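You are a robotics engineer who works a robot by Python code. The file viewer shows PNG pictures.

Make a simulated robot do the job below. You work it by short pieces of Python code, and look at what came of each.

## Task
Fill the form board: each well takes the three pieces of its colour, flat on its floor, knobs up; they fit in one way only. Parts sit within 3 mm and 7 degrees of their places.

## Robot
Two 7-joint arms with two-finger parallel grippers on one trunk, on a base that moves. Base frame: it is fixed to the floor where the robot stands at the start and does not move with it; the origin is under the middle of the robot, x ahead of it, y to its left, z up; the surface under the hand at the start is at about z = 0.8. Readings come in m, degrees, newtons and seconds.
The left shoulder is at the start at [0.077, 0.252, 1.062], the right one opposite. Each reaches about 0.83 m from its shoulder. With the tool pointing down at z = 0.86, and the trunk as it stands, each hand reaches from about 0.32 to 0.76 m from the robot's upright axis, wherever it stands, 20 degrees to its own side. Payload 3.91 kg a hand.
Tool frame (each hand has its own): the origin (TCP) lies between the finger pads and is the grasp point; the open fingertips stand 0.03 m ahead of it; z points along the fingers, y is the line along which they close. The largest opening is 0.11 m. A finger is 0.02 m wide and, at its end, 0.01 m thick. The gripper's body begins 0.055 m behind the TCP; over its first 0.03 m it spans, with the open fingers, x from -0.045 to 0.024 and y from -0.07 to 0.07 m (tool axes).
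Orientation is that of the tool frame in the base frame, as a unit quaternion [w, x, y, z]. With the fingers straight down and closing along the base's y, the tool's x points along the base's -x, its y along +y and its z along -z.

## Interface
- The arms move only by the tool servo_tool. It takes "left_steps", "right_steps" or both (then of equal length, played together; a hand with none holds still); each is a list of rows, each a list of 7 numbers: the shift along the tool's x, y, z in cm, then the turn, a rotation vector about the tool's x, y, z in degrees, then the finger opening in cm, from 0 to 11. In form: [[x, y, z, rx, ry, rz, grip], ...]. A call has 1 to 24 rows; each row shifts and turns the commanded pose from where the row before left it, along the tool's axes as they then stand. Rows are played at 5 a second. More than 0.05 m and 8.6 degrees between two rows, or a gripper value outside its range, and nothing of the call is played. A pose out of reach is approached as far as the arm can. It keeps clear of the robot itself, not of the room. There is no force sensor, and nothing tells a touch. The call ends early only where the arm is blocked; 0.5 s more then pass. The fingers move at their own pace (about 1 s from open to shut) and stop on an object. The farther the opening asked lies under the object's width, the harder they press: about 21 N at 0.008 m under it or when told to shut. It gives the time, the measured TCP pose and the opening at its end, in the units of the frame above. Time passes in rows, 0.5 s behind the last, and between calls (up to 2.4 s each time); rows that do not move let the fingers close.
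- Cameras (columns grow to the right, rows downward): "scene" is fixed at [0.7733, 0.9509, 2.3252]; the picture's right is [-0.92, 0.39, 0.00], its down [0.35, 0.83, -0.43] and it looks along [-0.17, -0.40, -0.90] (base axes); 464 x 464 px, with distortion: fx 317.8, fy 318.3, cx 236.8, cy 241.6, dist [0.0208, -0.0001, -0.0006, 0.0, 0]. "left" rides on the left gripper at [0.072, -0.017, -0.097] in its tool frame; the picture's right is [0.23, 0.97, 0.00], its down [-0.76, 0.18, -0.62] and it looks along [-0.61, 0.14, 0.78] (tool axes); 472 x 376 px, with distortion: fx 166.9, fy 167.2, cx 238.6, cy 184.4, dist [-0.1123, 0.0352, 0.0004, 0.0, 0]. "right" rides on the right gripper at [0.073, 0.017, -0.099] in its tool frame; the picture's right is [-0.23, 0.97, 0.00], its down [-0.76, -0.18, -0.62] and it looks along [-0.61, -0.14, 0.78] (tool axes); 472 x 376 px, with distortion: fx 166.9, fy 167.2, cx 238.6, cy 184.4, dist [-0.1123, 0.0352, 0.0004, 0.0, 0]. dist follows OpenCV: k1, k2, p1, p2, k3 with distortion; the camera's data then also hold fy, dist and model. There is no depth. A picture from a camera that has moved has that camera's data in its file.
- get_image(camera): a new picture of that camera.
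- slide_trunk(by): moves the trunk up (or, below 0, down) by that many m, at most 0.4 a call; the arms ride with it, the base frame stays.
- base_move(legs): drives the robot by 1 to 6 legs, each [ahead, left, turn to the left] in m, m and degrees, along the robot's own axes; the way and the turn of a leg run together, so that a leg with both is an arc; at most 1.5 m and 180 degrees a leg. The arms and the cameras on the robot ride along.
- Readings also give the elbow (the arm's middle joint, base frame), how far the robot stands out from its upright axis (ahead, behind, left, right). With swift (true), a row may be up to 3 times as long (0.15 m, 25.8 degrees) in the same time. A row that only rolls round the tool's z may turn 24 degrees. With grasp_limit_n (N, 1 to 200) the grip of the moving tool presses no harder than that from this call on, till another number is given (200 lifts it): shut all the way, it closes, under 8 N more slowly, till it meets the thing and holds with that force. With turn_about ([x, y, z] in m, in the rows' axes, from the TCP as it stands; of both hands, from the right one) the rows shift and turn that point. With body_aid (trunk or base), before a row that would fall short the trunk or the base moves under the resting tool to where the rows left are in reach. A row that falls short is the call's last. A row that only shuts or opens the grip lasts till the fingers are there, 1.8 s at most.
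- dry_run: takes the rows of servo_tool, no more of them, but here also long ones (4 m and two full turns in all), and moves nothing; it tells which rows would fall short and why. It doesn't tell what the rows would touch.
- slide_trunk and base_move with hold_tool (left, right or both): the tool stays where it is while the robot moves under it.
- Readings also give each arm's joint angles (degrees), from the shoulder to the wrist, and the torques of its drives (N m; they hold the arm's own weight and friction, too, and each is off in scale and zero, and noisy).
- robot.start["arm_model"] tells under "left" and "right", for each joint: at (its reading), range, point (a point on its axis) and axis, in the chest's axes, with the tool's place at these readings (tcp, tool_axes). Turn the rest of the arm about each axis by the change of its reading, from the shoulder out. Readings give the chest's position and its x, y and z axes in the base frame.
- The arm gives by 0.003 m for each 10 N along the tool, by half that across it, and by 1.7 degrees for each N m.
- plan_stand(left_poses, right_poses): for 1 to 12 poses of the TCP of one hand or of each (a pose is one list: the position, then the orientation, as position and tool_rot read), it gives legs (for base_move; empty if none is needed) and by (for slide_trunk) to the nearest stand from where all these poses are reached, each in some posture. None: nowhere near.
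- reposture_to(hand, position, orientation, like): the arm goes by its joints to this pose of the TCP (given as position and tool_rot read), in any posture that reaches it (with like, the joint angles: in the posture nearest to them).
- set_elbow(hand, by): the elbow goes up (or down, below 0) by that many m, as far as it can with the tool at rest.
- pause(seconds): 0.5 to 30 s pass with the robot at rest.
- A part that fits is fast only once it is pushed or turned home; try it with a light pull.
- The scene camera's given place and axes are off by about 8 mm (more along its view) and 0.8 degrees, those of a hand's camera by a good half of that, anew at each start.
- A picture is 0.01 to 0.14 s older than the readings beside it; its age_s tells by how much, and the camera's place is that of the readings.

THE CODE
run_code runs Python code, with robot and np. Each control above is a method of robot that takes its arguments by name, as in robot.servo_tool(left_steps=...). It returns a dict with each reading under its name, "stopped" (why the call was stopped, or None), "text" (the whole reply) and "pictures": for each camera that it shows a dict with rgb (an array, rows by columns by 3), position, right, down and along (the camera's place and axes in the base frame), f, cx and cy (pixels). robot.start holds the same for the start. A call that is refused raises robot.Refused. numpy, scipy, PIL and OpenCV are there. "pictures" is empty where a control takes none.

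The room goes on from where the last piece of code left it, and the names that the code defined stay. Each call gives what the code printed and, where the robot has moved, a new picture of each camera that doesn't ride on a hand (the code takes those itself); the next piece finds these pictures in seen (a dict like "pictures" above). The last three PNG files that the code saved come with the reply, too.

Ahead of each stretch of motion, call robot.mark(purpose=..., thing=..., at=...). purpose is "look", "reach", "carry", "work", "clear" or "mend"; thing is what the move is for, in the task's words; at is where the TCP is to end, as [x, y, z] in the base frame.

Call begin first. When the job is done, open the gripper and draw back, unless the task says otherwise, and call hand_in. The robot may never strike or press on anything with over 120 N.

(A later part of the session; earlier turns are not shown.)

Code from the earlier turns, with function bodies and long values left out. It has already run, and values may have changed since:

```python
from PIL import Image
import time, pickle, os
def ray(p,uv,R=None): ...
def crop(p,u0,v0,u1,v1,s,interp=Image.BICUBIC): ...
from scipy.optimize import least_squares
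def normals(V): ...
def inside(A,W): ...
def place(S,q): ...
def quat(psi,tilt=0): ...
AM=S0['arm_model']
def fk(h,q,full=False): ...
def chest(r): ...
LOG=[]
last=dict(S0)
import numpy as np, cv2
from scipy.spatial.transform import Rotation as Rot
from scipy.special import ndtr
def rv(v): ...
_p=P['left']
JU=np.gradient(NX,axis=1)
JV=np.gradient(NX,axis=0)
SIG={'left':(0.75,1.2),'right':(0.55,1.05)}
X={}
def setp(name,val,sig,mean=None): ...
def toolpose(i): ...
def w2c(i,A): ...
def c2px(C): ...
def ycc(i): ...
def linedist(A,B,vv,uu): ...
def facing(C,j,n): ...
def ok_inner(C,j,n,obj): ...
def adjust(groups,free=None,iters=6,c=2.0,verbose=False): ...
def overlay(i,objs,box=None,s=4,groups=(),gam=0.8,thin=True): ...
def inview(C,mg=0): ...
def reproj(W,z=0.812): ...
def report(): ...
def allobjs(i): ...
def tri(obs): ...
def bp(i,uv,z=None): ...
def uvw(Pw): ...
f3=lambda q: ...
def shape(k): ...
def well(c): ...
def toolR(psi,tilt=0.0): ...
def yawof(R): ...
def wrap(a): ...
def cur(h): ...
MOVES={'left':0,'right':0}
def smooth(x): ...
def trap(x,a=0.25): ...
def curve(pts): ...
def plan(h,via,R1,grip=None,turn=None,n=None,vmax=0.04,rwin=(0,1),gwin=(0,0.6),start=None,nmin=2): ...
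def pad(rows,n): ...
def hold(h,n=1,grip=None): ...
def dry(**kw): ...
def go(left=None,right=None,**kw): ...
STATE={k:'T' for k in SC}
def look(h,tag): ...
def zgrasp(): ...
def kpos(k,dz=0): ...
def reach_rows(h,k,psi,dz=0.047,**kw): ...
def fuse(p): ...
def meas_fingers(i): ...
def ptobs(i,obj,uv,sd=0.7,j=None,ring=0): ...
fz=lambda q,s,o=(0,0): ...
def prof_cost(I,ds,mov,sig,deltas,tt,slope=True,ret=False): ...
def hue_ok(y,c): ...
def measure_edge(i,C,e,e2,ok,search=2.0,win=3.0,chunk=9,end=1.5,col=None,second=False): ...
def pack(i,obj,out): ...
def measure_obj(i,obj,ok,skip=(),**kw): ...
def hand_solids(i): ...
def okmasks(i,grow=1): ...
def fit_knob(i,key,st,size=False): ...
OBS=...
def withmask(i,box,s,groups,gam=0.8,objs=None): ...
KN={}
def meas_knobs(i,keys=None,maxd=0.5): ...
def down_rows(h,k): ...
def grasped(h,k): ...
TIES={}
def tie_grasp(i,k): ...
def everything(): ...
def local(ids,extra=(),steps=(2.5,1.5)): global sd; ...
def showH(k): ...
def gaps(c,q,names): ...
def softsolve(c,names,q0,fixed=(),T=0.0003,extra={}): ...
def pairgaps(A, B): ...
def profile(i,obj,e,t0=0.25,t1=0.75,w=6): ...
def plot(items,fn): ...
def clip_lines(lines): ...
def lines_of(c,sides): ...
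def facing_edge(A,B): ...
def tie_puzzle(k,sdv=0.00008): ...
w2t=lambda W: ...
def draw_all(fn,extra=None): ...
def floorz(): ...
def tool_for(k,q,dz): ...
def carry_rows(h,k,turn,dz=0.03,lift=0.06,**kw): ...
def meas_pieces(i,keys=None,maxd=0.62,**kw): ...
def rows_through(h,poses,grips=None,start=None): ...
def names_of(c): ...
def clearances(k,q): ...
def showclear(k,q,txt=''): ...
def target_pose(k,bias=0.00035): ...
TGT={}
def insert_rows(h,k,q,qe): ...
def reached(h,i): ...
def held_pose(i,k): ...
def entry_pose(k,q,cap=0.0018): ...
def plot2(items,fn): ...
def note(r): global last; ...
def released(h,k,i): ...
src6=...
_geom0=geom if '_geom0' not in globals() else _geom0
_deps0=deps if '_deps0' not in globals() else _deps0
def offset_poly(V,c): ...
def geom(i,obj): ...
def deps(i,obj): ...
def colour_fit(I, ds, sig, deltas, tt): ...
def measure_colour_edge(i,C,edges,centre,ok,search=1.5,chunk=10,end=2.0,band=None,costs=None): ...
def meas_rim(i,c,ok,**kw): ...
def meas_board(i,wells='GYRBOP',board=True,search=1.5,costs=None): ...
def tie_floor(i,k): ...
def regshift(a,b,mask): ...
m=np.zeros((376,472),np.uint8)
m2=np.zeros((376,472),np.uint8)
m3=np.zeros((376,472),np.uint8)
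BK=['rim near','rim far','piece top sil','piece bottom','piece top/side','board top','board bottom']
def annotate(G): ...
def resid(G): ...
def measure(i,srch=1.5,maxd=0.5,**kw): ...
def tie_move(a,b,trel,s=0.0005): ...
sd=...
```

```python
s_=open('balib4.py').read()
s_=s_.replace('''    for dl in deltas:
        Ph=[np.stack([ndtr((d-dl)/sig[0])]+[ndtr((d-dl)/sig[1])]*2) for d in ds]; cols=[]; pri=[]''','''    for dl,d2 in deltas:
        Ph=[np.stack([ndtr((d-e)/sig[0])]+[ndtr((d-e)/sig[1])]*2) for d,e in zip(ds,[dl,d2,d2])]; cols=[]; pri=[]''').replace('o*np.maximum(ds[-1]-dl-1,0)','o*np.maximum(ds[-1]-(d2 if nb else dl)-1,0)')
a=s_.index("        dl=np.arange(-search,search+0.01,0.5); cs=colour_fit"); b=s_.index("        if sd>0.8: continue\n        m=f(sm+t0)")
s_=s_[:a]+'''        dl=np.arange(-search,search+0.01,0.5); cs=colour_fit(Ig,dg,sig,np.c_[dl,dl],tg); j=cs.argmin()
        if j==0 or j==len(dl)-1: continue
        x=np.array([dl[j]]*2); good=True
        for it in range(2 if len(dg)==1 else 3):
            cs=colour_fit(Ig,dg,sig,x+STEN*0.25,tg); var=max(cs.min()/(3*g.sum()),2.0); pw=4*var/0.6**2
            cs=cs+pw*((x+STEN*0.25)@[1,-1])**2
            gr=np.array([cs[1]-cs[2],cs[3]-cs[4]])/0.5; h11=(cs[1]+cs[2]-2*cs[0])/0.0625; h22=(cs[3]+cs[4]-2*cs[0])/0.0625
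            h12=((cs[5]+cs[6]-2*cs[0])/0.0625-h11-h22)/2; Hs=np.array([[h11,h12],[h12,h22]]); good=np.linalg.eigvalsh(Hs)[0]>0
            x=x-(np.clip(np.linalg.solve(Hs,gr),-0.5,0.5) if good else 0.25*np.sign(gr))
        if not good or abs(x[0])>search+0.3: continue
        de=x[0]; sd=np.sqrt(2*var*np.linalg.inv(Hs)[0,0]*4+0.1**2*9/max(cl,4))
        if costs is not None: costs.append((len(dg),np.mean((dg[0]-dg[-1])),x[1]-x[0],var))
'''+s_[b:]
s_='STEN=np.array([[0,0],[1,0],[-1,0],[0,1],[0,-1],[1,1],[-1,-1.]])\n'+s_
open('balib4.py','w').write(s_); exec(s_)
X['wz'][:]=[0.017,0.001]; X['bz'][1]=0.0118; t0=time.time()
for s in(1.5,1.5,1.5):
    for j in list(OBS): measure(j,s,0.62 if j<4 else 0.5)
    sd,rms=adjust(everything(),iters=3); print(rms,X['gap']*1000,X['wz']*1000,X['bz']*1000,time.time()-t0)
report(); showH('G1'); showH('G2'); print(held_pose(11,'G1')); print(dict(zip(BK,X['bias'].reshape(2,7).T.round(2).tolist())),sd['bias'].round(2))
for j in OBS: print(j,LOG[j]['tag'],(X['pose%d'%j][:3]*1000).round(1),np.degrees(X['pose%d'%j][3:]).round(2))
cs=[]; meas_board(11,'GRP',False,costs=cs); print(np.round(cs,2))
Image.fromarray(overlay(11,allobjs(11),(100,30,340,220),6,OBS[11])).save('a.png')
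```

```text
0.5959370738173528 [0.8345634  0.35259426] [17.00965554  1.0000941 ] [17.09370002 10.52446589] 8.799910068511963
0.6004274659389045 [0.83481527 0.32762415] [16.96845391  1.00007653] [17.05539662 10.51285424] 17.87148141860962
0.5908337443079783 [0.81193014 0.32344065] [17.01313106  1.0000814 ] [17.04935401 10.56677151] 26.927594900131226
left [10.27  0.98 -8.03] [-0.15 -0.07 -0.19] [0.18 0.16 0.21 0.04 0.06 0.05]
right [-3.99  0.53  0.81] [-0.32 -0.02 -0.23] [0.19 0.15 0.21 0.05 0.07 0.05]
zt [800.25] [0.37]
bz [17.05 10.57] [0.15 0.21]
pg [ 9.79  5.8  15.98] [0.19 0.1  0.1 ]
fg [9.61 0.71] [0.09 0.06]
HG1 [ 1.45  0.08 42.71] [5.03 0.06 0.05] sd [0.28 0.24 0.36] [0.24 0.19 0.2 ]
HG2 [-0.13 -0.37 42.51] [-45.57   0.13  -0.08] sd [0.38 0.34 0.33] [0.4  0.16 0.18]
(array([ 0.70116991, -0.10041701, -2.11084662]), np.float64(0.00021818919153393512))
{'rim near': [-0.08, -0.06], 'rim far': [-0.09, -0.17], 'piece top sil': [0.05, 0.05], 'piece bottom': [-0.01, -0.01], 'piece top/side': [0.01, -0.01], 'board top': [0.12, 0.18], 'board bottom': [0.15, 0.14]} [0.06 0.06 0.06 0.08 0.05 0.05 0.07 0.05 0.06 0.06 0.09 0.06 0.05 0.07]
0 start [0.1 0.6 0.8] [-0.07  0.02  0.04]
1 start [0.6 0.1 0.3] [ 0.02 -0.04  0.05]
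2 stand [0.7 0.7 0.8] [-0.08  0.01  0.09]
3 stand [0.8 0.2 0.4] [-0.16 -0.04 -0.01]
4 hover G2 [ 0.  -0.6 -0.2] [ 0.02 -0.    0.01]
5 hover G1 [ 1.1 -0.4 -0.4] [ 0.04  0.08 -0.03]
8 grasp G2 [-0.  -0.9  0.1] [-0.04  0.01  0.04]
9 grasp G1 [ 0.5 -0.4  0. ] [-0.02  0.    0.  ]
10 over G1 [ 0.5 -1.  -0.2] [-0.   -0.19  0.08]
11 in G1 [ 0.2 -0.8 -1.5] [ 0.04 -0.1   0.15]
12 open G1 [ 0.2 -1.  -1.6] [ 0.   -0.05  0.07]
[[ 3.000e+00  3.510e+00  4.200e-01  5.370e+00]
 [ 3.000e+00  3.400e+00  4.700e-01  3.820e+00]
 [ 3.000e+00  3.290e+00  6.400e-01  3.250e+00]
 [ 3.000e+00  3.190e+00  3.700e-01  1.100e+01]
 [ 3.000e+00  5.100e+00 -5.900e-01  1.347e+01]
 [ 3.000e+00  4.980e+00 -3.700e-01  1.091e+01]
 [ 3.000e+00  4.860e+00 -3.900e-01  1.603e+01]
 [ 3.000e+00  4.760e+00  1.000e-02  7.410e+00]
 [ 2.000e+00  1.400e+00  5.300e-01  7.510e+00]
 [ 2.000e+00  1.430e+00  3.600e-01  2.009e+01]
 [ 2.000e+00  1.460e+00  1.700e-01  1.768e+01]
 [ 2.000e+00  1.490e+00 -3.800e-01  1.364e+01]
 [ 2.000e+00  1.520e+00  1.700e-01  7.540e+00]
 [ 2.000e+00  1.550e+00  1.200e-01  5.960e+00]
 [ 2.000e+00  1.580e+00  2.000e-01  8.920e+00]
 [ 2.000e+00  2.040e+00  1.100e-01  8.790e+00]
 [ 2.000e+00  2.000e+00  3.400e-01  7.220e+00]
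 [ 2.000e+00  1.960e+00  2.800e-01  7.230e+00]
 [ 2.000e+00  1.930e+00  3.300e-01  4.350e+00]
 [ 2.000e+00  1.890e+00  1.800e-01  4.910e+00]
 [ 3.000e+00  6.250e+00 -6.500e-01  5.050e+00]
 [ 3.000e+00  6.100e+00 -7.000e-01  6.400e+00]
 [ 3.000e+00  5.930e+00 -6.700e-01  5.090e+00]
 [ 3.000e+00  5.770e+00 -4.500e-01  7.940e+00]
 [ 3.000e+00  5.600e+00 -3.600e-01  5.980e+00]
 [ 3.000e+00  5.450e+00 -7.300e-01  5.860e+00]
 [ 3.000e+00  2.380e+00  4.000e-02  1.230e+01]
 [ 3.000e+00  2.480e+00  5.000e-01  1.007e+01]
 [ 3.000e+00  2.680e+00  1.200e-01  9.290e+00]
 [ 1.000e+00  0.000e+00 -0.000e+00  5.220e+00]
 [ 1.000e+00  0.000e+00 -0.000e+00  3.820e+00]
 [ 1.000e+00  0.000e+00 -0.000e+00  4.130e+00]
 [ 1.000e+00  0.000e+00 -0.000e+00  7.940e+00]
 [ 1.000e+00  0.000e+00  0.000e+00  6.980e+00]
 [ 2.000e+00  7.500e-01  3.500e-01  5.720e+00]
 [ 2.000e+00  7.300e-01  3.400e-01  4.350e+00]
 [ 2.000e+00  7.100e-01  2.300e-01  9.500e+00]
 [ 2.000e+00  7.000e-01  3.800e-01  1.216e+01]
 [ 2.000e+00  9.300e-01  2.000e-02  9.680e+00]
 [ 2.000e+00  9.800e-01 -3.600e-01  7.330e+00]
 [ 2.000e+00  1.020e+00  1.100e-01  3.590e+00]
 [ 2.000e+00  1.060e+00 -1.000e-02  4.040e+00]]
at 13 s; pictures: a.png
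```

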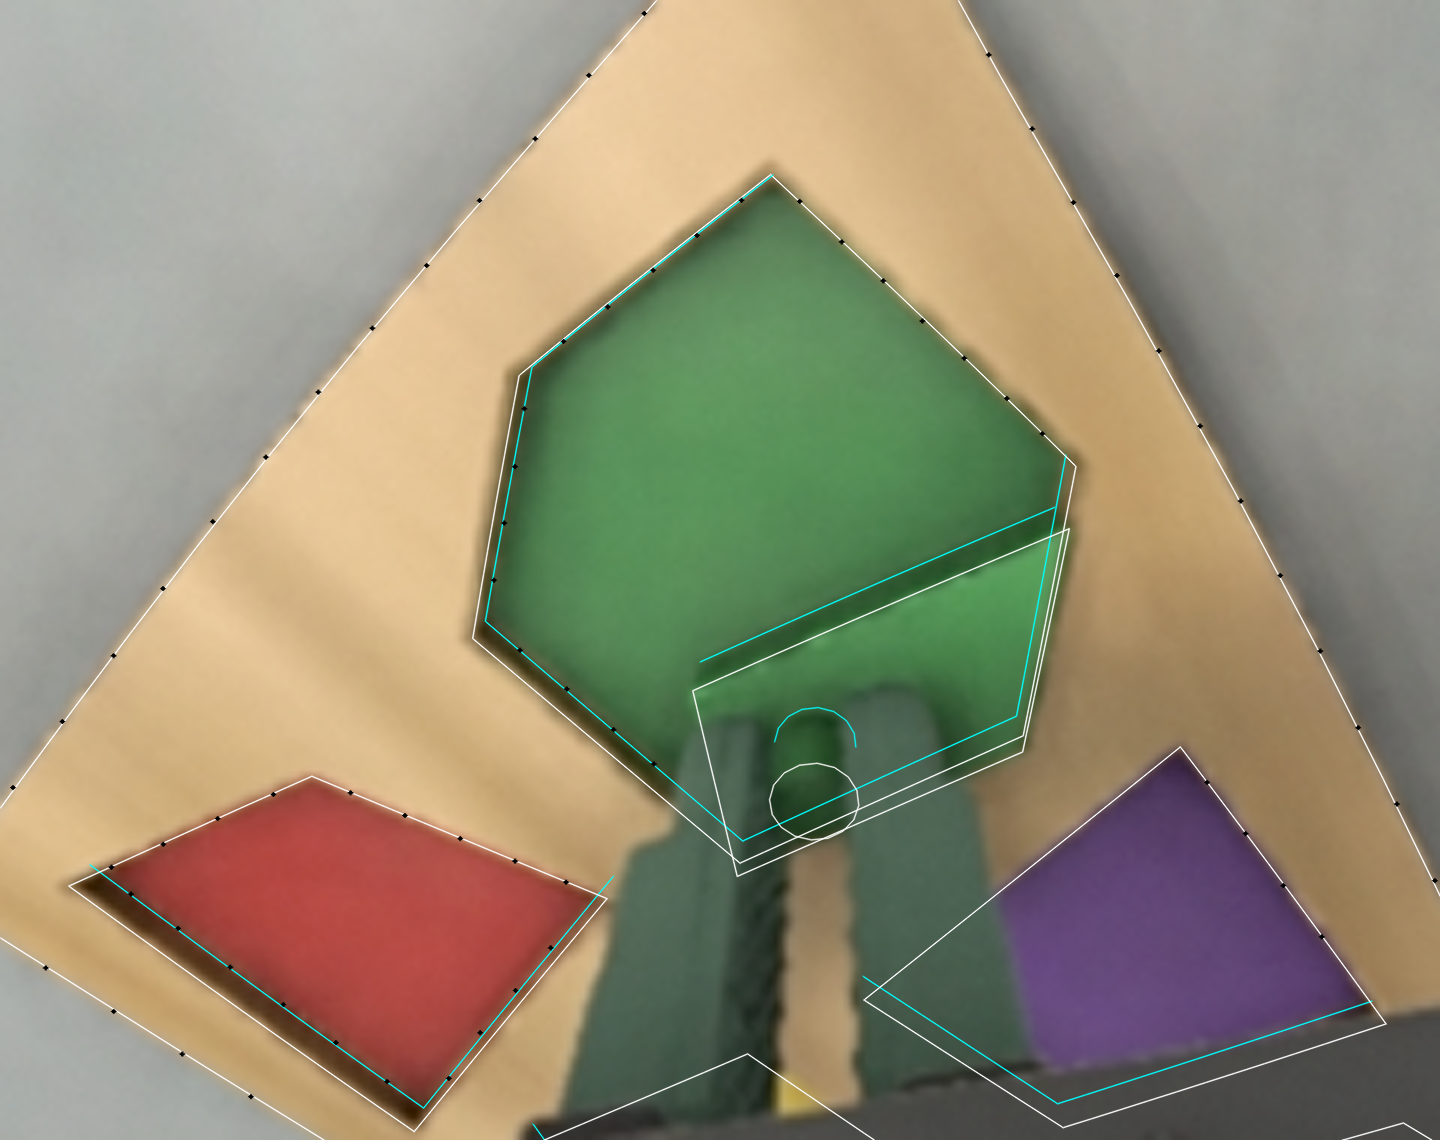

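```python
qq,dz=held_pose(11,'G1'); setp('FG1',qq,[0.0006,0.0006,0.015]); showclear('G1',qq)
CMD={}
_go0=go
def go(left=None,right=None,**kw):
    r=_go0(left=left,right=right,**kw)
    for h,v in(('left',left),('right',right)):
        if v is None: continue
        R=np.eye(3); t=np.zeros(3)
        for row in v: t=t+R@row[:3]/100; R=R@rv(np.radians(row[3:6]))
        CMD[h,MOVES[h]]=t
    return r
def tie_last(i,s=0.0005):
    h=LOG[i]['hand']; m=LOG[i]['move']; prev=[p['id'] for p in LOG if p['hand']==h and p.get('move')==m-1 and p['id'] in OBS]
    if prev and (h,m) in CMD: tie_move(prev[-1],i,CMD[h,m],s)
R0,p0=cur('right'); PARK=np.array([0.38,-0.44,1.0])
Rr=plan('right',[p0+[0,0,0.05],p0+[-0.04,-0.05,0.11],PARK],toolR(-80),grip=3.0,rwin=(0.2,1),gwin=(0.3,0.8),n=16)
L=carry_rows('left','G2',-140,dz=0.036); print(len(L),np.linalg.norm(Rr[:,:3],axis=1).max(),dry(left=L,right=Rr))
```

```text
G1 walls [-0.24 -0.4   0.24] pieces {}
to [ 0.6948 -0.0632  0.8893] yaw -92.3 uv [0.696 0.05  0.889]
21 4.728280115632531 left hand would fall short: row 18, 19 (row 18: joint 2 at its end (1 is at the shoulder); short by 0.009 m and 8.0 degrees; the last pose is in reach with the trunk moved by -0.15 m; with body_aid the robot looks for a place from which the rows are in reach)
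at 13 s; pictures: scene
```

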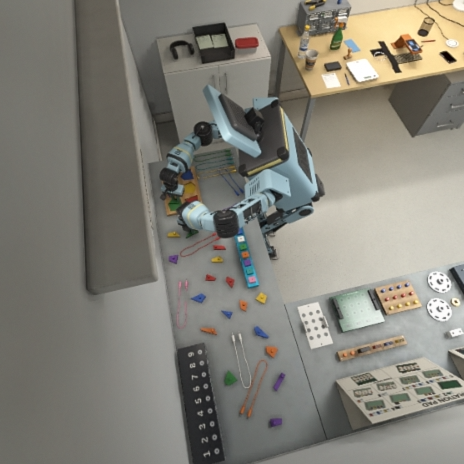

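```python
def ik(h,Rw,pw,q0,ch=None,elb=None,w=0.0):
    c,C=chest(last) if ch is None else ch; u,s,vt=np.linalg.svd(C); C=u@vt
    p=C.T@(pw-c); R=C.T@Rw; rg=np.array(AM[h]['range']); q0=np.clip(np.array(q0,float),rg[:,0]+1,rg[:,1]-1)
    def f(q):
        pp,RR,pts,_=fk(h,q,True); r=[(pp-p)*1000,np.degrees(Rot.from_matrix(RR@R.T).as_rotvec())*5,(q-q0)*0.003]
        if elb is not None: r.append([((c+C@pts[3])[2]-elb)*10])
        return np.concatenate(r)
    s=least_squares(f,q0,bounds=(rg[:,0],rg[:,1])); return s.x,np.linalg.norm(s.fun[:6])
def fkw(h,q,ch=None):
    c,C=chest(last) if ch is None else ch; pp,RR,pts,_=fk(h,q,True); return c+C@pp,C@RR,c+pts@C.T
qB=np.array([130,10,-100,70,90,-80,0.])
for k,psi in[('G2',-92),('R1',-90),('R2',-50),('Y1',-50),('B1',-90),('B1',80),('B3',-80),('P1',-165),('P1',-90)]:
    q,e=ik('left',toolR(psi),np.r_[X['N'+k][:2],0.855],qB,elb=1.10); print('place',k,psi,q.round(0),round(e,1),fkw('left',q)[2][3].round(2))
for k,psi in[('R1',90),('R3',0),('Y1',0),('P1',-9),('B1',90),('Y3',-20),('B3',20),('B2',-90)]:
    q,e=ik('left',toolR(psi),kpos(k),qB,elb=1.10); print('pick',k,psi,q.round(0),round(e,1),fkw('left',q)[2][3].round(2))
print(last['left_joint angles'],fkw('left',last['left_joint angles'])[2].round(3))
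```

```text
place G2 -92 [ 129.   29. -104.   92.   96.  -79.  -10.] 0.0 [0.62 0.23 1.1 ]
place R1 -90 [ 129.   35. -103.  113.   92.  -79.    8.] 0.0 [0.62 0.26 1.1 ]
place R2 -50 [ 129.   28. -102.  109.   93.  -79.   51.] 0.0 [0.62 0.22 1.1 ]
place Y1 -50 [ 128.   14. -102.   97.   95.  -79.   53.] 0.0 [0.62 0.14 1.1 ]
place B1 -90 [ 128.    0. -103.   75.  100.  -79.    4.] 0.0 [0.59 0.07 1.1 ]
place B1 80 [ 135.   -2. -114.   75.  110.  -71.  172.] 0.0 [0.58 0.06 1.14]
place B3 -80 [ 129.   -7. -104.   68.  102.  -79.   14.] 0.0 [0.57 0.03 1.1 ]
place P1 -165 [ 128.    8. -106.   68.  102.  -79.  -86.] 0.0 [0.61 0.11 1.1 ]
place P1 -90 [ 129.    7. -106.   68.  102.  -79.  -11.] 0.0 [0.61 0.11 1.1 ]
pick R1 90 [ 130.   90. -106.  132.   85.  -84.  154.] 0.0 [0.44 0.51 1.07]
pick R3 0 [106. 113. -86. 114.  91. -78.  22.] 0.0 [0.31 0.54 1.1 ]
pick Y1 0 [ 132.   47. -111.   88.   97.  -77.   60.] 0.0 [0.6  0.33 1.1 ]
pick P1 -9 [ 134.   57. -116.   78.  100.  -77.   30.] 0.0 [0.57 0.39 1.1 ]
pick B1 90 [ 162.   81. -145.   73.  100.  -77.   99.] 0.0 [0.47 0.49 1.09]
pick Y3 -20 [112. 132. -95. 106.  93. -77. -27.] 0.0 [0.2  0.53 1.1 ]
pick B3 20 [ 99. 107. -91.  53. 110. -76. -16.] 0.0 [0.34 0.54 1.1 ]
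pick B2 -90 [ 93. 102. -76.  73. 100. -78. -98.] 0.0 [0.38 0.53 1.09]
[-20.4, 134.6, 32.6, 111.7, 107.0, -56.1, 113.3] [[0.265 0.145 1.069]
 [0.29  0.21  1.069]
 [0.367 0.257 1.112]
 [0.566 0.347 1.199]
 [0.624 0.277 1.151]
 [0.687 0.116 1.034]
 [0.687 0.116 0.979]]
at 13 s; pictures: none, as the robot has not moved
```

```python
qA0=np.array(last['left_joint angles'])
def sim(qa,qb,h='left'):
    out=[]
    for s in np.linspace(0,1,11):
        p,R,pts=fkw(h,qa+(qb-qa)*s); out.append(np.r_[uvw(p),np.degrees(np.arccos(-R[2,2])),uvw(pts[3]),uvw(pts[5])[0]])
    return np.array(out)
np.set_printoptions(linewidth=200,suppress=True)
for pa,psa,pb,psb,elb in[((0.67,0.13,0.93),35,(0.66,0.0,0.95),-60,1.12),((0.62,0.2,0.96),20,(0.64,0.05,0.96),-40,1.10),((0.67,0.13,0.93),35,(0.66,0.0,0.95),-60,1.03)]:
    qa,e=ik('left',toolR(psa),np.array(pa),qA0); qb,e2=ik('left',toolR(psb),np.array(pb),qB,elb=elb); print(qa.round(0),qb.round(0),e,e2); print(sim(qa,qb).round(3))
```

```text
[ -8. 129.  35. 116. 112. -68. 102.] [133.  42. -92. 107. 100. -93.  26.] 5.937392982941971e-05 0.00016449250872920833
[[ 0.64   0.237  0.93   0.551  0.46   0.465  1.224  0.64 ]
 [ 0.646  0.313  0.95   3.099  0.409  0.51   1.216  0.637]
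 [ 0.638  0.366  0.95   6.32   0.367  0.545  1.187  0.625]
 [ 0.628  0.389  0.933 11.378  0.343  0.567  1.142  0.615]
 [ 0.625  0.38   0.909 17.457  0.341  0.576  1.092  0.617]
 [ 0.63   0.345  0.89  22.991  0.361  0.57   1.047  0.63 ]
 [ 0.638  0.292  0.882 26.394  0.398  0.551  1.017  0.65 ]
 [ 0.645  0.232  0.887 26.324  0.444  0.521  1.008  0.668]
 [ 0.648  0.176  0.902 21.935  0.492  0.483  1.024  0.676]
 [ 0.649  0.133  0.924 13.032  0.529  0.441  1.063  0.67 ]
 [ 0.651  0.107  0.95   0.551  0.55   0.397  1.12   0.651]]
[  6. 110.  34. 127. 108. -84.  87.] [129.  51. -84. 115.  99. -98.  46.] 0.00019397932459965756 0.00022338263372376064
[[ 0.58   0.298  0.96   0.551  0.39   0.541  1.172  0.58 ]
 [ 0.58   0.327  0.958  3.111  0.364  0.559  1.149  0.578]
 [ 0.579  0.342  0.949  7.172  0.348  0.571  1.118  0.578]
 [ 0.58   0.341  0.937 11.67   0.345  0.575  1.084  0.581]
 [ 0.585  0.326  0.925 15.842  0.356  0.572  1.052  0.59 ]
 [ 0.592  0.3    0.918 18.921  0.378  0.561  1.028  0.602]
 [ 0.6    0.266  0.916 20.204  0.409  0.544  1.014  0.616]
 [ 0.607  0.23   0.921 19.145  0.444  0.522  1.014  0.627]
 [ 0.613  0.197  0.93  15.423  0.478  0.497  1.029  0.632]
 [ 0.617  0.17   0.943  8.987  0.508  0.47   1.059  0.631]
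 [ 0.624  0.153  0.96   0.551  0.527  0.442  1.101  0.623]]
[ -8. 129.  35. 116. 112. -68. 102.] [ 112.   38.  -64.  107.   87. -111.   27.] 5.937392982941971e-05 0.00018505761992509002
[[ 0.64   0.237  0.93   0.551  0.46   0.465  1.224  0.64 ]
 [ 0.646  0.31   0.949  2.557  0.413  0.51   1.212  0.638]
 [ 0.638  0.364  0.951  3.887  0.375  0.544  1.182  0.628]
 [ 0.627  0.393  0.936  6.727  0.351  0.566  1.137  0.619]
 [ 0.622  0.395  0.913 11.133  0.345  0.575  1.086  0.618]
 [ 0.624  0.371  0.891 15.666  0.359  0.569  1.037  0.628]
 [ 0.632  0.328  0.878 18.915  0.39   0.55   0.998  0.646]
 [ 0.642  0.273  0.878 19.665  0.433  0.52   0.975  0.664]
 [ 0.65   0.214  0.892 17.008  0.48   0.479  0.973  0.676]
 [ 0.653  0.157  0.917 10.468  0.525  0.432  0.993  0.673]
 [ 0.651  0.107  0.95   0.551  0.559  0.381  1.032  0.651]]
at 13 s; pictures: none, as the robot has not moved
```

```python
for pa,psa,pb,psb,elb in[((0.65,0.15,0.97),25,(0.685,-0.04,0.97),-85,1.16),((0.64,0.16,0.97),20,(0.67,0.0,0.97),-70,1.14),((0.64,0.16,0.97),20,(0.67,0.0,0.97),-70,1.08)]:
    qa,e=ik('left',toolR(psa),np.array(pa),qA0); qb,e2=ik('left',toolR(psb),np.array(pb),qB,elb=elb); print(qa.round(0),qb.round(0),e,e2); print(sim(qa,qb).round(3))
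```

```text
[ -1. 123.  37. 119. 114. -76.  92.] [ 141.   33. -101.   95.  106.  -89.   -4.] 0.00010070245195550277 9.444290980669967e-05
[[ 0.617  0.253  0.97   0.551  0.431  0.491  1.222  0.617]
 [ 0.625  0.319  0.979  4.83   0.384  0.532  1.2    0.618]
 [ 0.625  0.361  0.969 11.184  0.352  0.56   1.159  0.613]
 [ 0.626  0.373  0.945 18.599  0.341  0.574  1.108  0.615]
 [ 0.633  0.354  0.919 25.84   0.353  0.573  1.058  0.628]
 [ 0.646  0.309  0.902 31.43   0.386  0.557  1.019  0.652]
 [ 0.659  0.248  0.897 33.928  0.432  0.528  1.001  0.679]
 [ 0.667  0.184  0.905 32.216  0.481  0.49   1.008  0.7  ]
 [ 0.67   0.128  0.921 25.784  0.524  0.446  1.04   0.707]
 [ 0.673  0.089  0.942 14.814  0.552  0.4    1.093  0.699]
 [ 0.682  0.071  0.97   0.551  0.558  0.354  1.16   0.682]]
[  1. 121.  36. 122. 113. -78.  87.] [138.  41. -95. 104. 103. -92.  13.] 0.00011951396838854926 0.00013768752841224647
[[ 0.606  0.261  0.97   0.551  0.422  0.503  1.214  0.606]
 [ 0.611  0.317  0.976  3.96   0.379  0.537  1.193  0.605]
 [ 0.61   0.352  0.968  9.25   0.351  0.561  1.156  0.601]
 [ 0.61   0.362  0.949 15.483  0.341  0.574  1.111  0.603]
 [ 0.616  0.347  0.929 21.591  0.35   0.574  1.066  0.613]
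 [ 0.626  0.312  0.914 26.335  0.378  0.562  1.031  0.632]
 [ 0.637  0.263  0.91  28.523  0.417  0.539  1.012  0.654]
 [ 0.645  0.21   0.916 27.216  0.462  0.509  1.014  0.671]
 [ 0.65   0.162  0.929 21.927  0.504  0.472  1.038  0.679]
 [ 0.654  0.127  0.947 12.698  0.534  0.434  1.082  0.674]
 [ 0.661  0.108  0.97   0.551  0.547  0.394  1.14   0.661]]
[  1. 121.  36. 122. 113. -78.  87.] [ 123.   40.  -76.  104.   94. -104.   15.] 0.00011951396838854926 0.0001507192744068131
[[ 0.606  0.261  0.97   0.551  0.422  0.503  1.214  0.606]
 [ 0.612  0.317  0.977  3.094  0.382  0.537  1.191  0.605]
 [ 0.61   0.355  0.97   6.975  0.355  0.56   1.155  0.602]
 [ 0.61   0.37   0.953 11.796  0.344  0.573  1.11   0.603]
 [ 0.614  0.363  0.932 16.795  0.35   0.574  1.065  0.612]
 [ 0.623  0.336  0.915 20.946  0.373  0.563  1.026  0.629]
 [ 0.636  0.293  0.907 23.199  0.409  0.541  1.     0.65 ]
 [ 0.647  0.242  0.911 22.645  0.452  0.511  0.992  0.669]
 [ 0.654  0.191  0.924 18.676  0.496  0.473  1.004  0.68 ]
 [ 0.659  0.145  0.944 11.078  0.533  0.432  1.034  0.677]
 [ 0.661  0.108  0.97   0.551  0.558  0.388  1.081  0.661]]
at 13 s; pictures: none, as the robot has not moved
```

```python
R0,p0=cur('left')
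L=plan('left',[p0+[0,0,0.06],np.array([0.64,0.16,0.975])],toolR(20),rwin=(0.2,1),n=16)
t=dry(left=L,right=Rr); print(t)
if 'every row' in t:
    robot.mark(purpose='clear',thing='green piece',at=PARK.tolist())
    go(left=L,right=Rr)
    robot.mark(purpose='carry',thing='green piece',at=tool_for('G2',X['NG2'],0)[1].round(3).tolist())
    try:
        r=note(robot.reposture_to(hand='left',position=[0.67,0.0,0.98],orientation=quat(-70),like=[133,41,-90,104,100,-96,13])); MOVES['left']+=1; print(r['text'])
    except robot.Refused as e: print('refused',e)
    i=look('left','way G2'); Image.fromarray(overlay(i,allobjs(i),(0,0,472,260),3)).save('a.png')
```

```text
every row is in reach
left rows 16 t 16.5 pos [0.6407, 0.1609, 0.9746] yaw 19.8 w 0.0108 q [1.3, 121.0, 35.2, 121.5, 113.3, -77.1, 86.6] elbow [0.4933, 0.4296, 1.2214] chest [0.1852, -0.0189, 1.0825]
right rows 16 t 16.5 pos [0.3793, -0.4385, 1.0019] yaw -80.2 w 0.0298 q [130.8, 70.6, -76.6, 126.0, -73.8, 106.3, -62.4] elbow [0.1283, -0.5929, 1.1028] chest [0.1852, -0.0189, 1.0825]
["left joints allow a turn about the tool's z of: [260.0, -100.0]", "right joints allow a turn about the tool's z of: [230.0, -110.0]"]
time_s: 22.9
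left_position: [0.6695, -0.0012, 0.9794]
left_tool_rot: [0.0, 0.573, 0.819, 0.001]
left_width: 0.0108
left_joint angles: [137.9, 40.9, -93.1, 103.2, 103.2, -94.4, 13.3]
left_joint torques: [15.04, -0.78, 8.46, -1.86, 0.02, -0.2, 0.08]
left_elbow: [0.6045, 0.301, 1.1397]
right_position: [0.3791, -0.4387, 1.0019]
right_tool_rot: [-0.004, 0.645, 0.764, -0.004]
right_width: 0.0298
right_joint angles: [133.9, 70.6, -78.6, 125.8, -72.7, 106.3, -62.4]
right_joint torques: [10.72, -2.69, 6.2, -1.05, 0.06, 0.06, 0.06]
right_elbow: [0.1303, -0.5932, 1.099]
trunk travel left (down, up): [-0.335, 0.179]
robot x, y, heading: [0.1302, 0.0016, -20.5]
stands out: [0.563, 0.311, 0.514, 0.626]
chest position: [0.1858, -0.0194, 1.0765]
chest axes: [[0.7931, -0.2998, -0.5302], [0.3536, 0.9354, 0.0], [0.4959, -0.1875, 0.8479]]
at 23 s; pictures: scene, a.png
```

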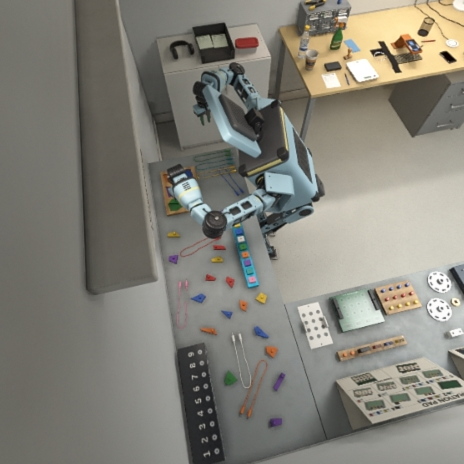

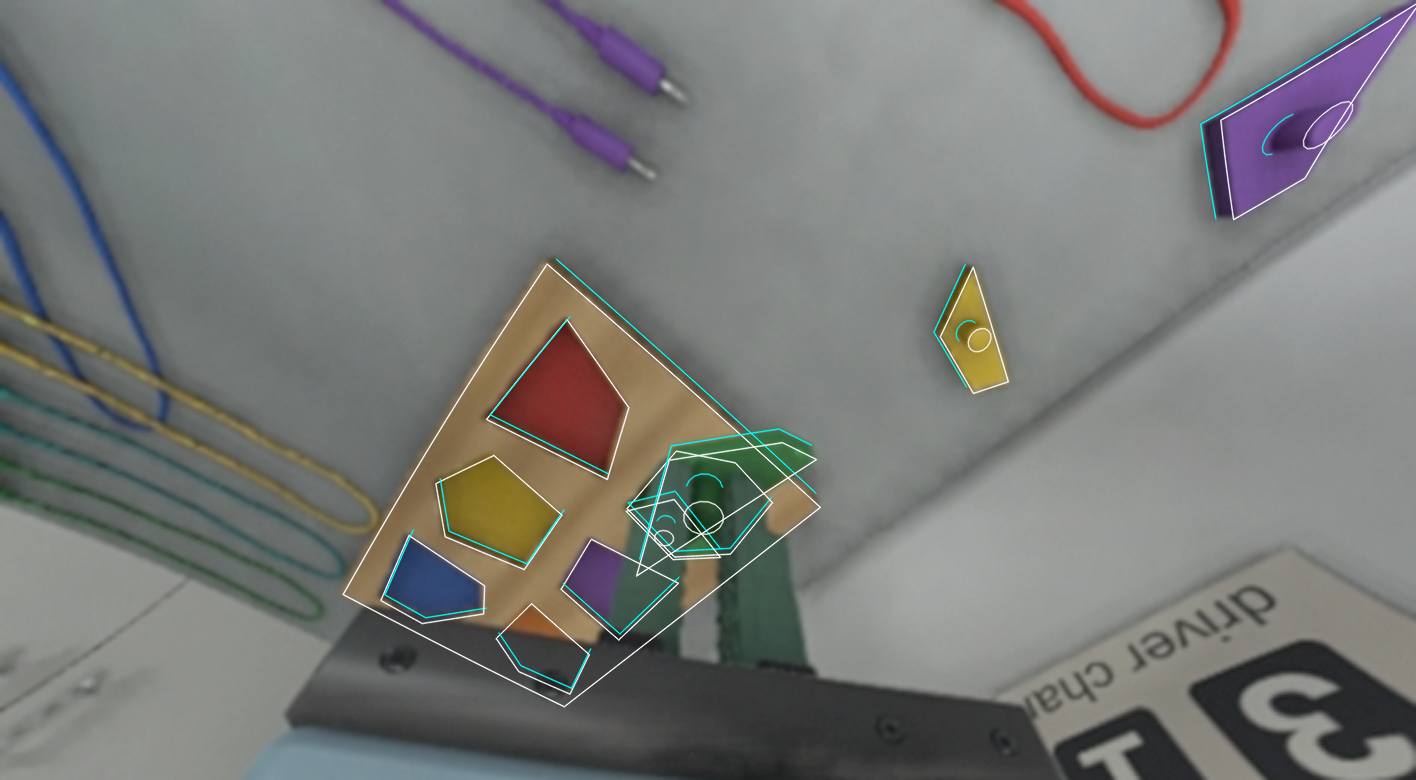

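```python
local([i]); KN[i]=meas_knobs(i)
R0,p0=cur('left'); R1,e=tool_for('G2',X['NG2'],0.03)
L=plan('left',[e+[0,0.005,0.045],e],R1,vmax=0.03); t=dry(left=L); print(len(L),t)
if 'every row' in t:
    go(left=L); i=look('left','over G2'); local([i]); print(((toolpose(i)[1]-e)*1000).round(2))
    Image.fromarray(overlay(i,allobjs(i),(100,30,340,220),6,OBS[i])).save('a.png')
    crop(LOG[i],150,70,310,210,9).save('b.png')
```

```text
pic 13 way G2 n 105 rms 0.84 dev [ 1.14  0.22 -0.69] [-0.27 -0.07  0.2 ] sd [0.27 0.14 0.09]
6 every row is in reach
left rows 6 t 24.6 pos [0.6951, -0.0636, 0.8836] yaw -92.8 w 0.0108 q [128.7, 30.1, -96.9, 91.9, 95.4, -86.5, -10.5] elbow [0.6216, 0.2341, 1.0932] chest [0.1857, -0.02, 1.0726]
["left joints allow a turn about the tool's z of: [160.0, -180.0]"]
pic 14 over G2 n 78 rms 1.02 dev [ 1.02 -0.81 -0.74] [-0.15 -0.13  0.09] sd [0.15 0.07 0.06]
[ 0.78 -1.    0.32]
at 25 s; pictures: scene, a.png, b.png
```

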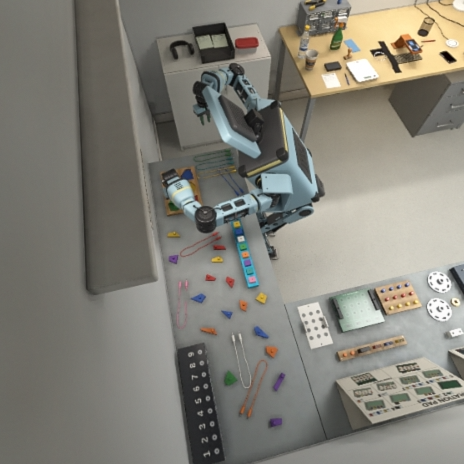

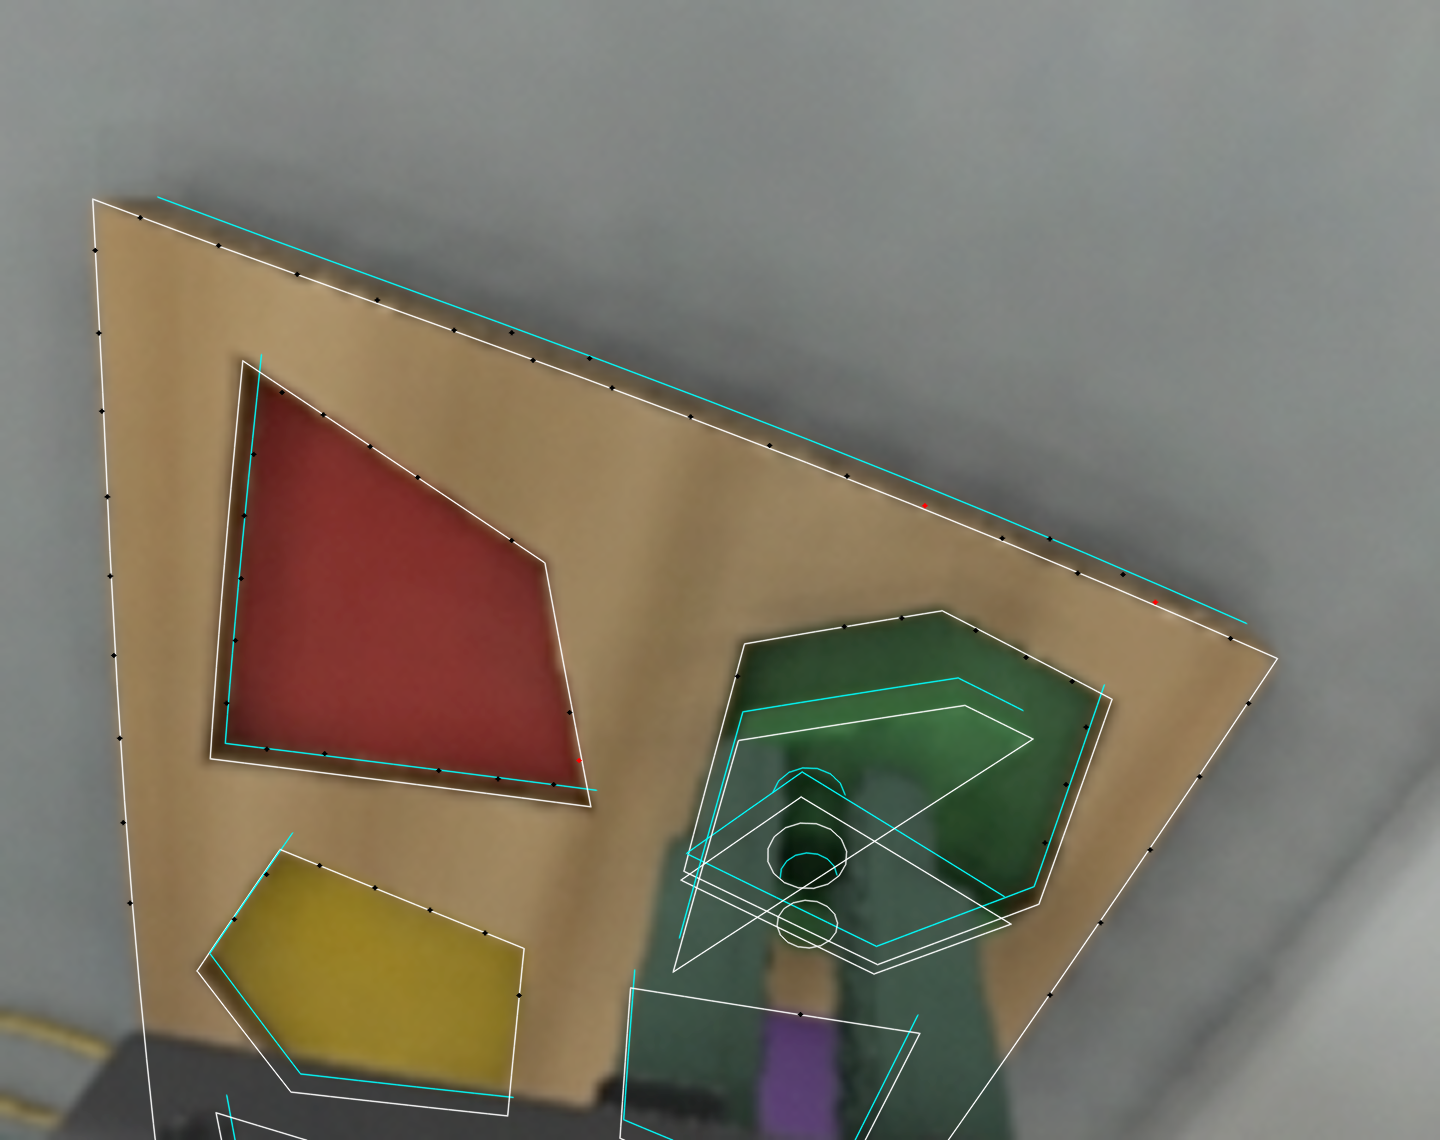

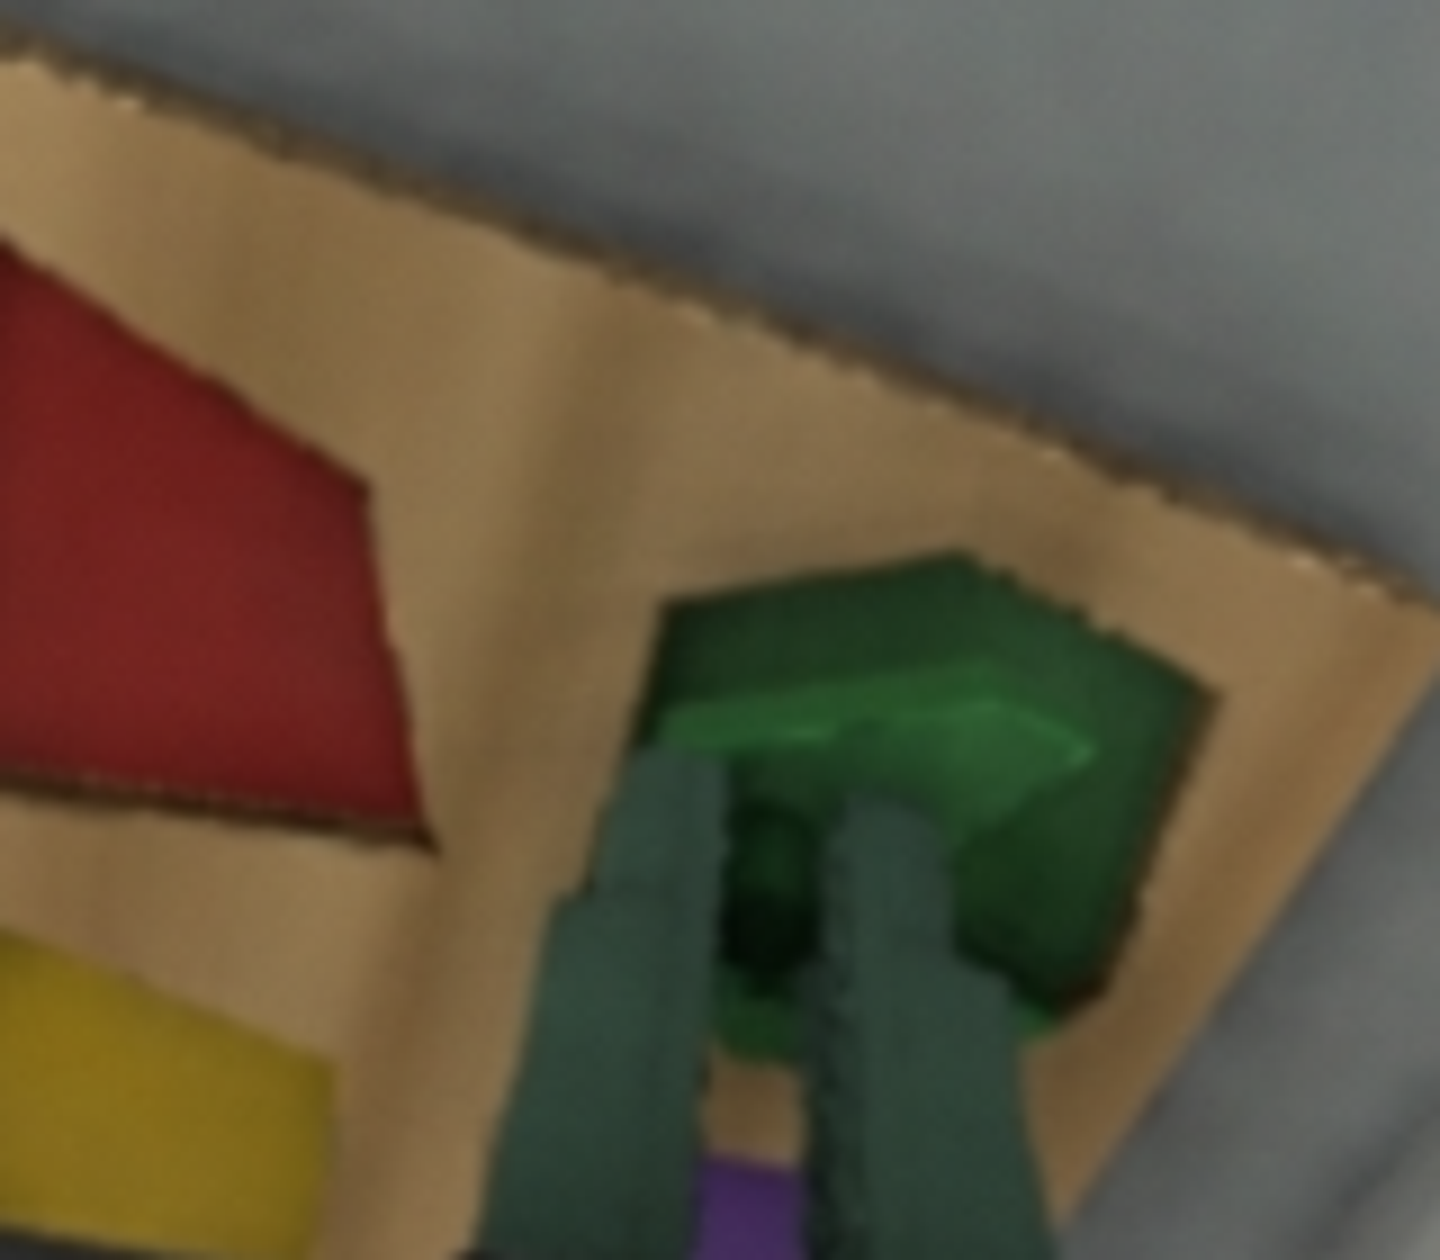

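```python
def glob(iters=3):
    global sd
    sd,rms=adjust(everything(),iters=iters); print('rms %.2f'%rms,'gap',(X['gap']*1000).round(2),'wz',(X['wz']*1000).round(2),'bz',(X['bz']*1000).round(2),'zt %.1f'%(X['zt'][0]*1000),'hp %.2f'%(X['pg'][0]*1000),'heL',(X['he_left'][:3]*1000).round(2),np.degrees(X['he_left'][3:]).round(2))
def tie_release(i,k,s=0.0003):
    def fn():
        q,_=held_pose(i,k); d=q-X['F'+k][:3]; d[2]=np.radians(wrap(np.degrees(d[2]))); return d/[s,s,0.008]
    TIES['rel'+k]=dict(fn=fn,deps=['pose%d'%i,'H'+k,'F'+k])
def tie_inside(k):
    c=k[0]; others=[n for n in names_of(c) if STATE[n]=='F' and n!=k]
    def fn():
        A=place(shape(k),X['F'+k][:3]); r=[inside(A,well(c)).ravel()]+[pairgaps(A,place(shape(n),X['F'+n][:3])) for n in others]
        return np.minimum(np.concatenate(r),0)/0.00015
    TIES['in'+k]=dict(fn=fn,deps=['F'+k,'S'+k,'W'+c]+['F'+n for n in others],hard=True)
setp('FG1',X['FG1'],[0.003,0.003,0.1]); tie_release(11,'G1'); tie_inside('G1')
measure(i); glob(); measure(i); glob(); showH('G2')
for j in OBS: print(j,LOG[j]['tag'],(X['pose%d'%j][:3]*1000).round(1),np.degrees(X['pose%d'%j][3:]).round(2))
showclear('G1',X['FG1'])
q=target_pose('G2'); qe=entry_pose('G2',q); showclear('G2',X['NG2'],'nominal'); showclear('G2',q,'target'); showclear('G2',qe,'entry'); print((q-X['NG2'])*[1000,1000,57.3],(qe-q)*[1000,1000,57.3])
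rows=insert_rows('left','G2',q,qe); print(rows.round(3))
```

```text
rms 0.62 gap [0.64 0.45] wz [17.01  1.  ] bz [17.34 10.9 ] zt 800.0 hp 10.33 heL [10.35  0.88 -7.9 ] [-0.18 -0.13 -0.21]
rms 0.62 gap [0.62 0.45] wz [16.98  1.  ] bz [17.34 10.9 ] zt 800.1 hp 10.28 heL [10.36  0.88 -7.9 ] [-0.18 -0.13 -0.21]
HG2 [-0.1  -0.28 42.88] [-45.51   0.12  -0.12] sd [0.38 0.33 0.32] [0.38 0.16 0.18]
0 start [-0.1  0.5  0.9] [-0.07  0.05  0.02]
1 start [0.6 0.1 0.4] [ 0.03 -0.04  0.05]
2 stand [0.4 0.7 1. ] [-0.06  0.03  0.06]
3 stand [0.7 0.3 0.3] [-0.16 -0.05 -0.03]
4 hover G2 [-0.  -0.6 -0. ] [ 0.01 -0.01 -0.02]
5 hover G1 [ 1.2 -0.2 -0.5] [ 0.05  0.09 -0.03]
8 grasp G2 [-0.  -0.9  0.3] [-0.03 -0.    0.02]
9 grasp G1 [ 0.5 -0.3 -0.1] [-0.02  0.01  0.  ]
10 over G1 [ 0.3 -0.9  0. ] [-0.02 -0.22  0.07]
11 in G1 [ 0.  -0.7 -1.3] [ 0.02 -0.12  0.14]
12 open G1 [ 0.1 -0.9 -1.4] [-0.01 -0.07  0.06]
13 way G2 [ 1.   0.1 -0.6] [-0.17 -0.05  0.16]
14 over G2 [ 0.9 -0.8 -0.6] [-0.02 -0.14  0.05]
 G1 walls [-0.01 -0.01  0.38] pieces {}
nominal G2 walls [0.58 0.62 2.71 0.63] pieces {'G1': 0.94}
target G2 walls [0.44 0.29 2.49 0.7 ] pieces {'G1': 0.96}
entry G2 walls [0.9  0.68 2.49 0.94] pieces {'G1': 0.67}
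[-0.33267087 -0.10134919  0.25950498] [ 0.47782727 -0.19677341 -0.4192954 ]
first correction [-0.89  0.95] yaw -0.01 height 30.0
[[ 0.087 -0.094  0.7   -0.008 -0.188  0.01   0.   ]
 [-0.002 -0.002  0.899  0.     0.     0.     0.   ]
 [-0.001 -0.001  0.4    0.     0.     0.     0.   ]
 [-0.001 -0.001  0.35   0.     0.     0.     0.   ]
 [-0.001 -0.001  0.35   0.     0.     0.     0.   ]
 [ 0.017 -0.049  0.18   0.001  0.001 -0.419  0.   ]
 [-0.    -0.     0.14   0.     0.     0.     0.   ]]
at 25 s; pictures: none, as the robot has not moved
```

```python
Re,pe=tool_for('G2',qe,0); up=np.array([0,0,1.])
TGT['left']=(Re,pe+up*0.0135)
go(left=rows_through('left',[(Re,pe+up*0.024),(Re,pe+up*0.017),TGT['left']]))
i=look('left','low G2'); local([i]); reached('left',i)
qq,dz=held_pose(i,'G2'); showclear('G2',qq,'now'); print('dz',dz*1000,(qq-qe)*[1000,1000,57.3],last['left_joint torques'])
Image.fromarray(overlay(i,allobjs(i),(170,90,320,210),9,OBS[i])).save('a.png')
```

```text
left rows 3 t 25.5 pos [0.6936, -0.0639, 0.8676] yaw -92.6 w 0.0108 q [127.1, 30.2, -97.4, 92.4, 93.9, -85.2, -10.1] elbow [0.625, 0.2337, 1.0845] chest [0.1858, -0.02, 1.0726]
["left joints allow a turn about the tool's z of: [160.0, -180.0]"]
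pic 15 low G2 n 67 rms 0.91 dev [ 1.12 -0.63 -0.6 ] [ 0.1  -0.01  0.08] sd [0.13 0.06 0.06]
miss [-0.43 -0.56 -0.24] [0.32 0.11 0.08]
now G2 walls [1.03 0.27 2.   1.36] pieces {'G1': 0.83}
dz 13.258391889579336 [-0.50927674 -0.32016816  0.08016058] [17.33, 0.34, 8.89, -1.04, -0.1, -0.07, 0.01]
at 26 s; pictures: scene, a.png
```

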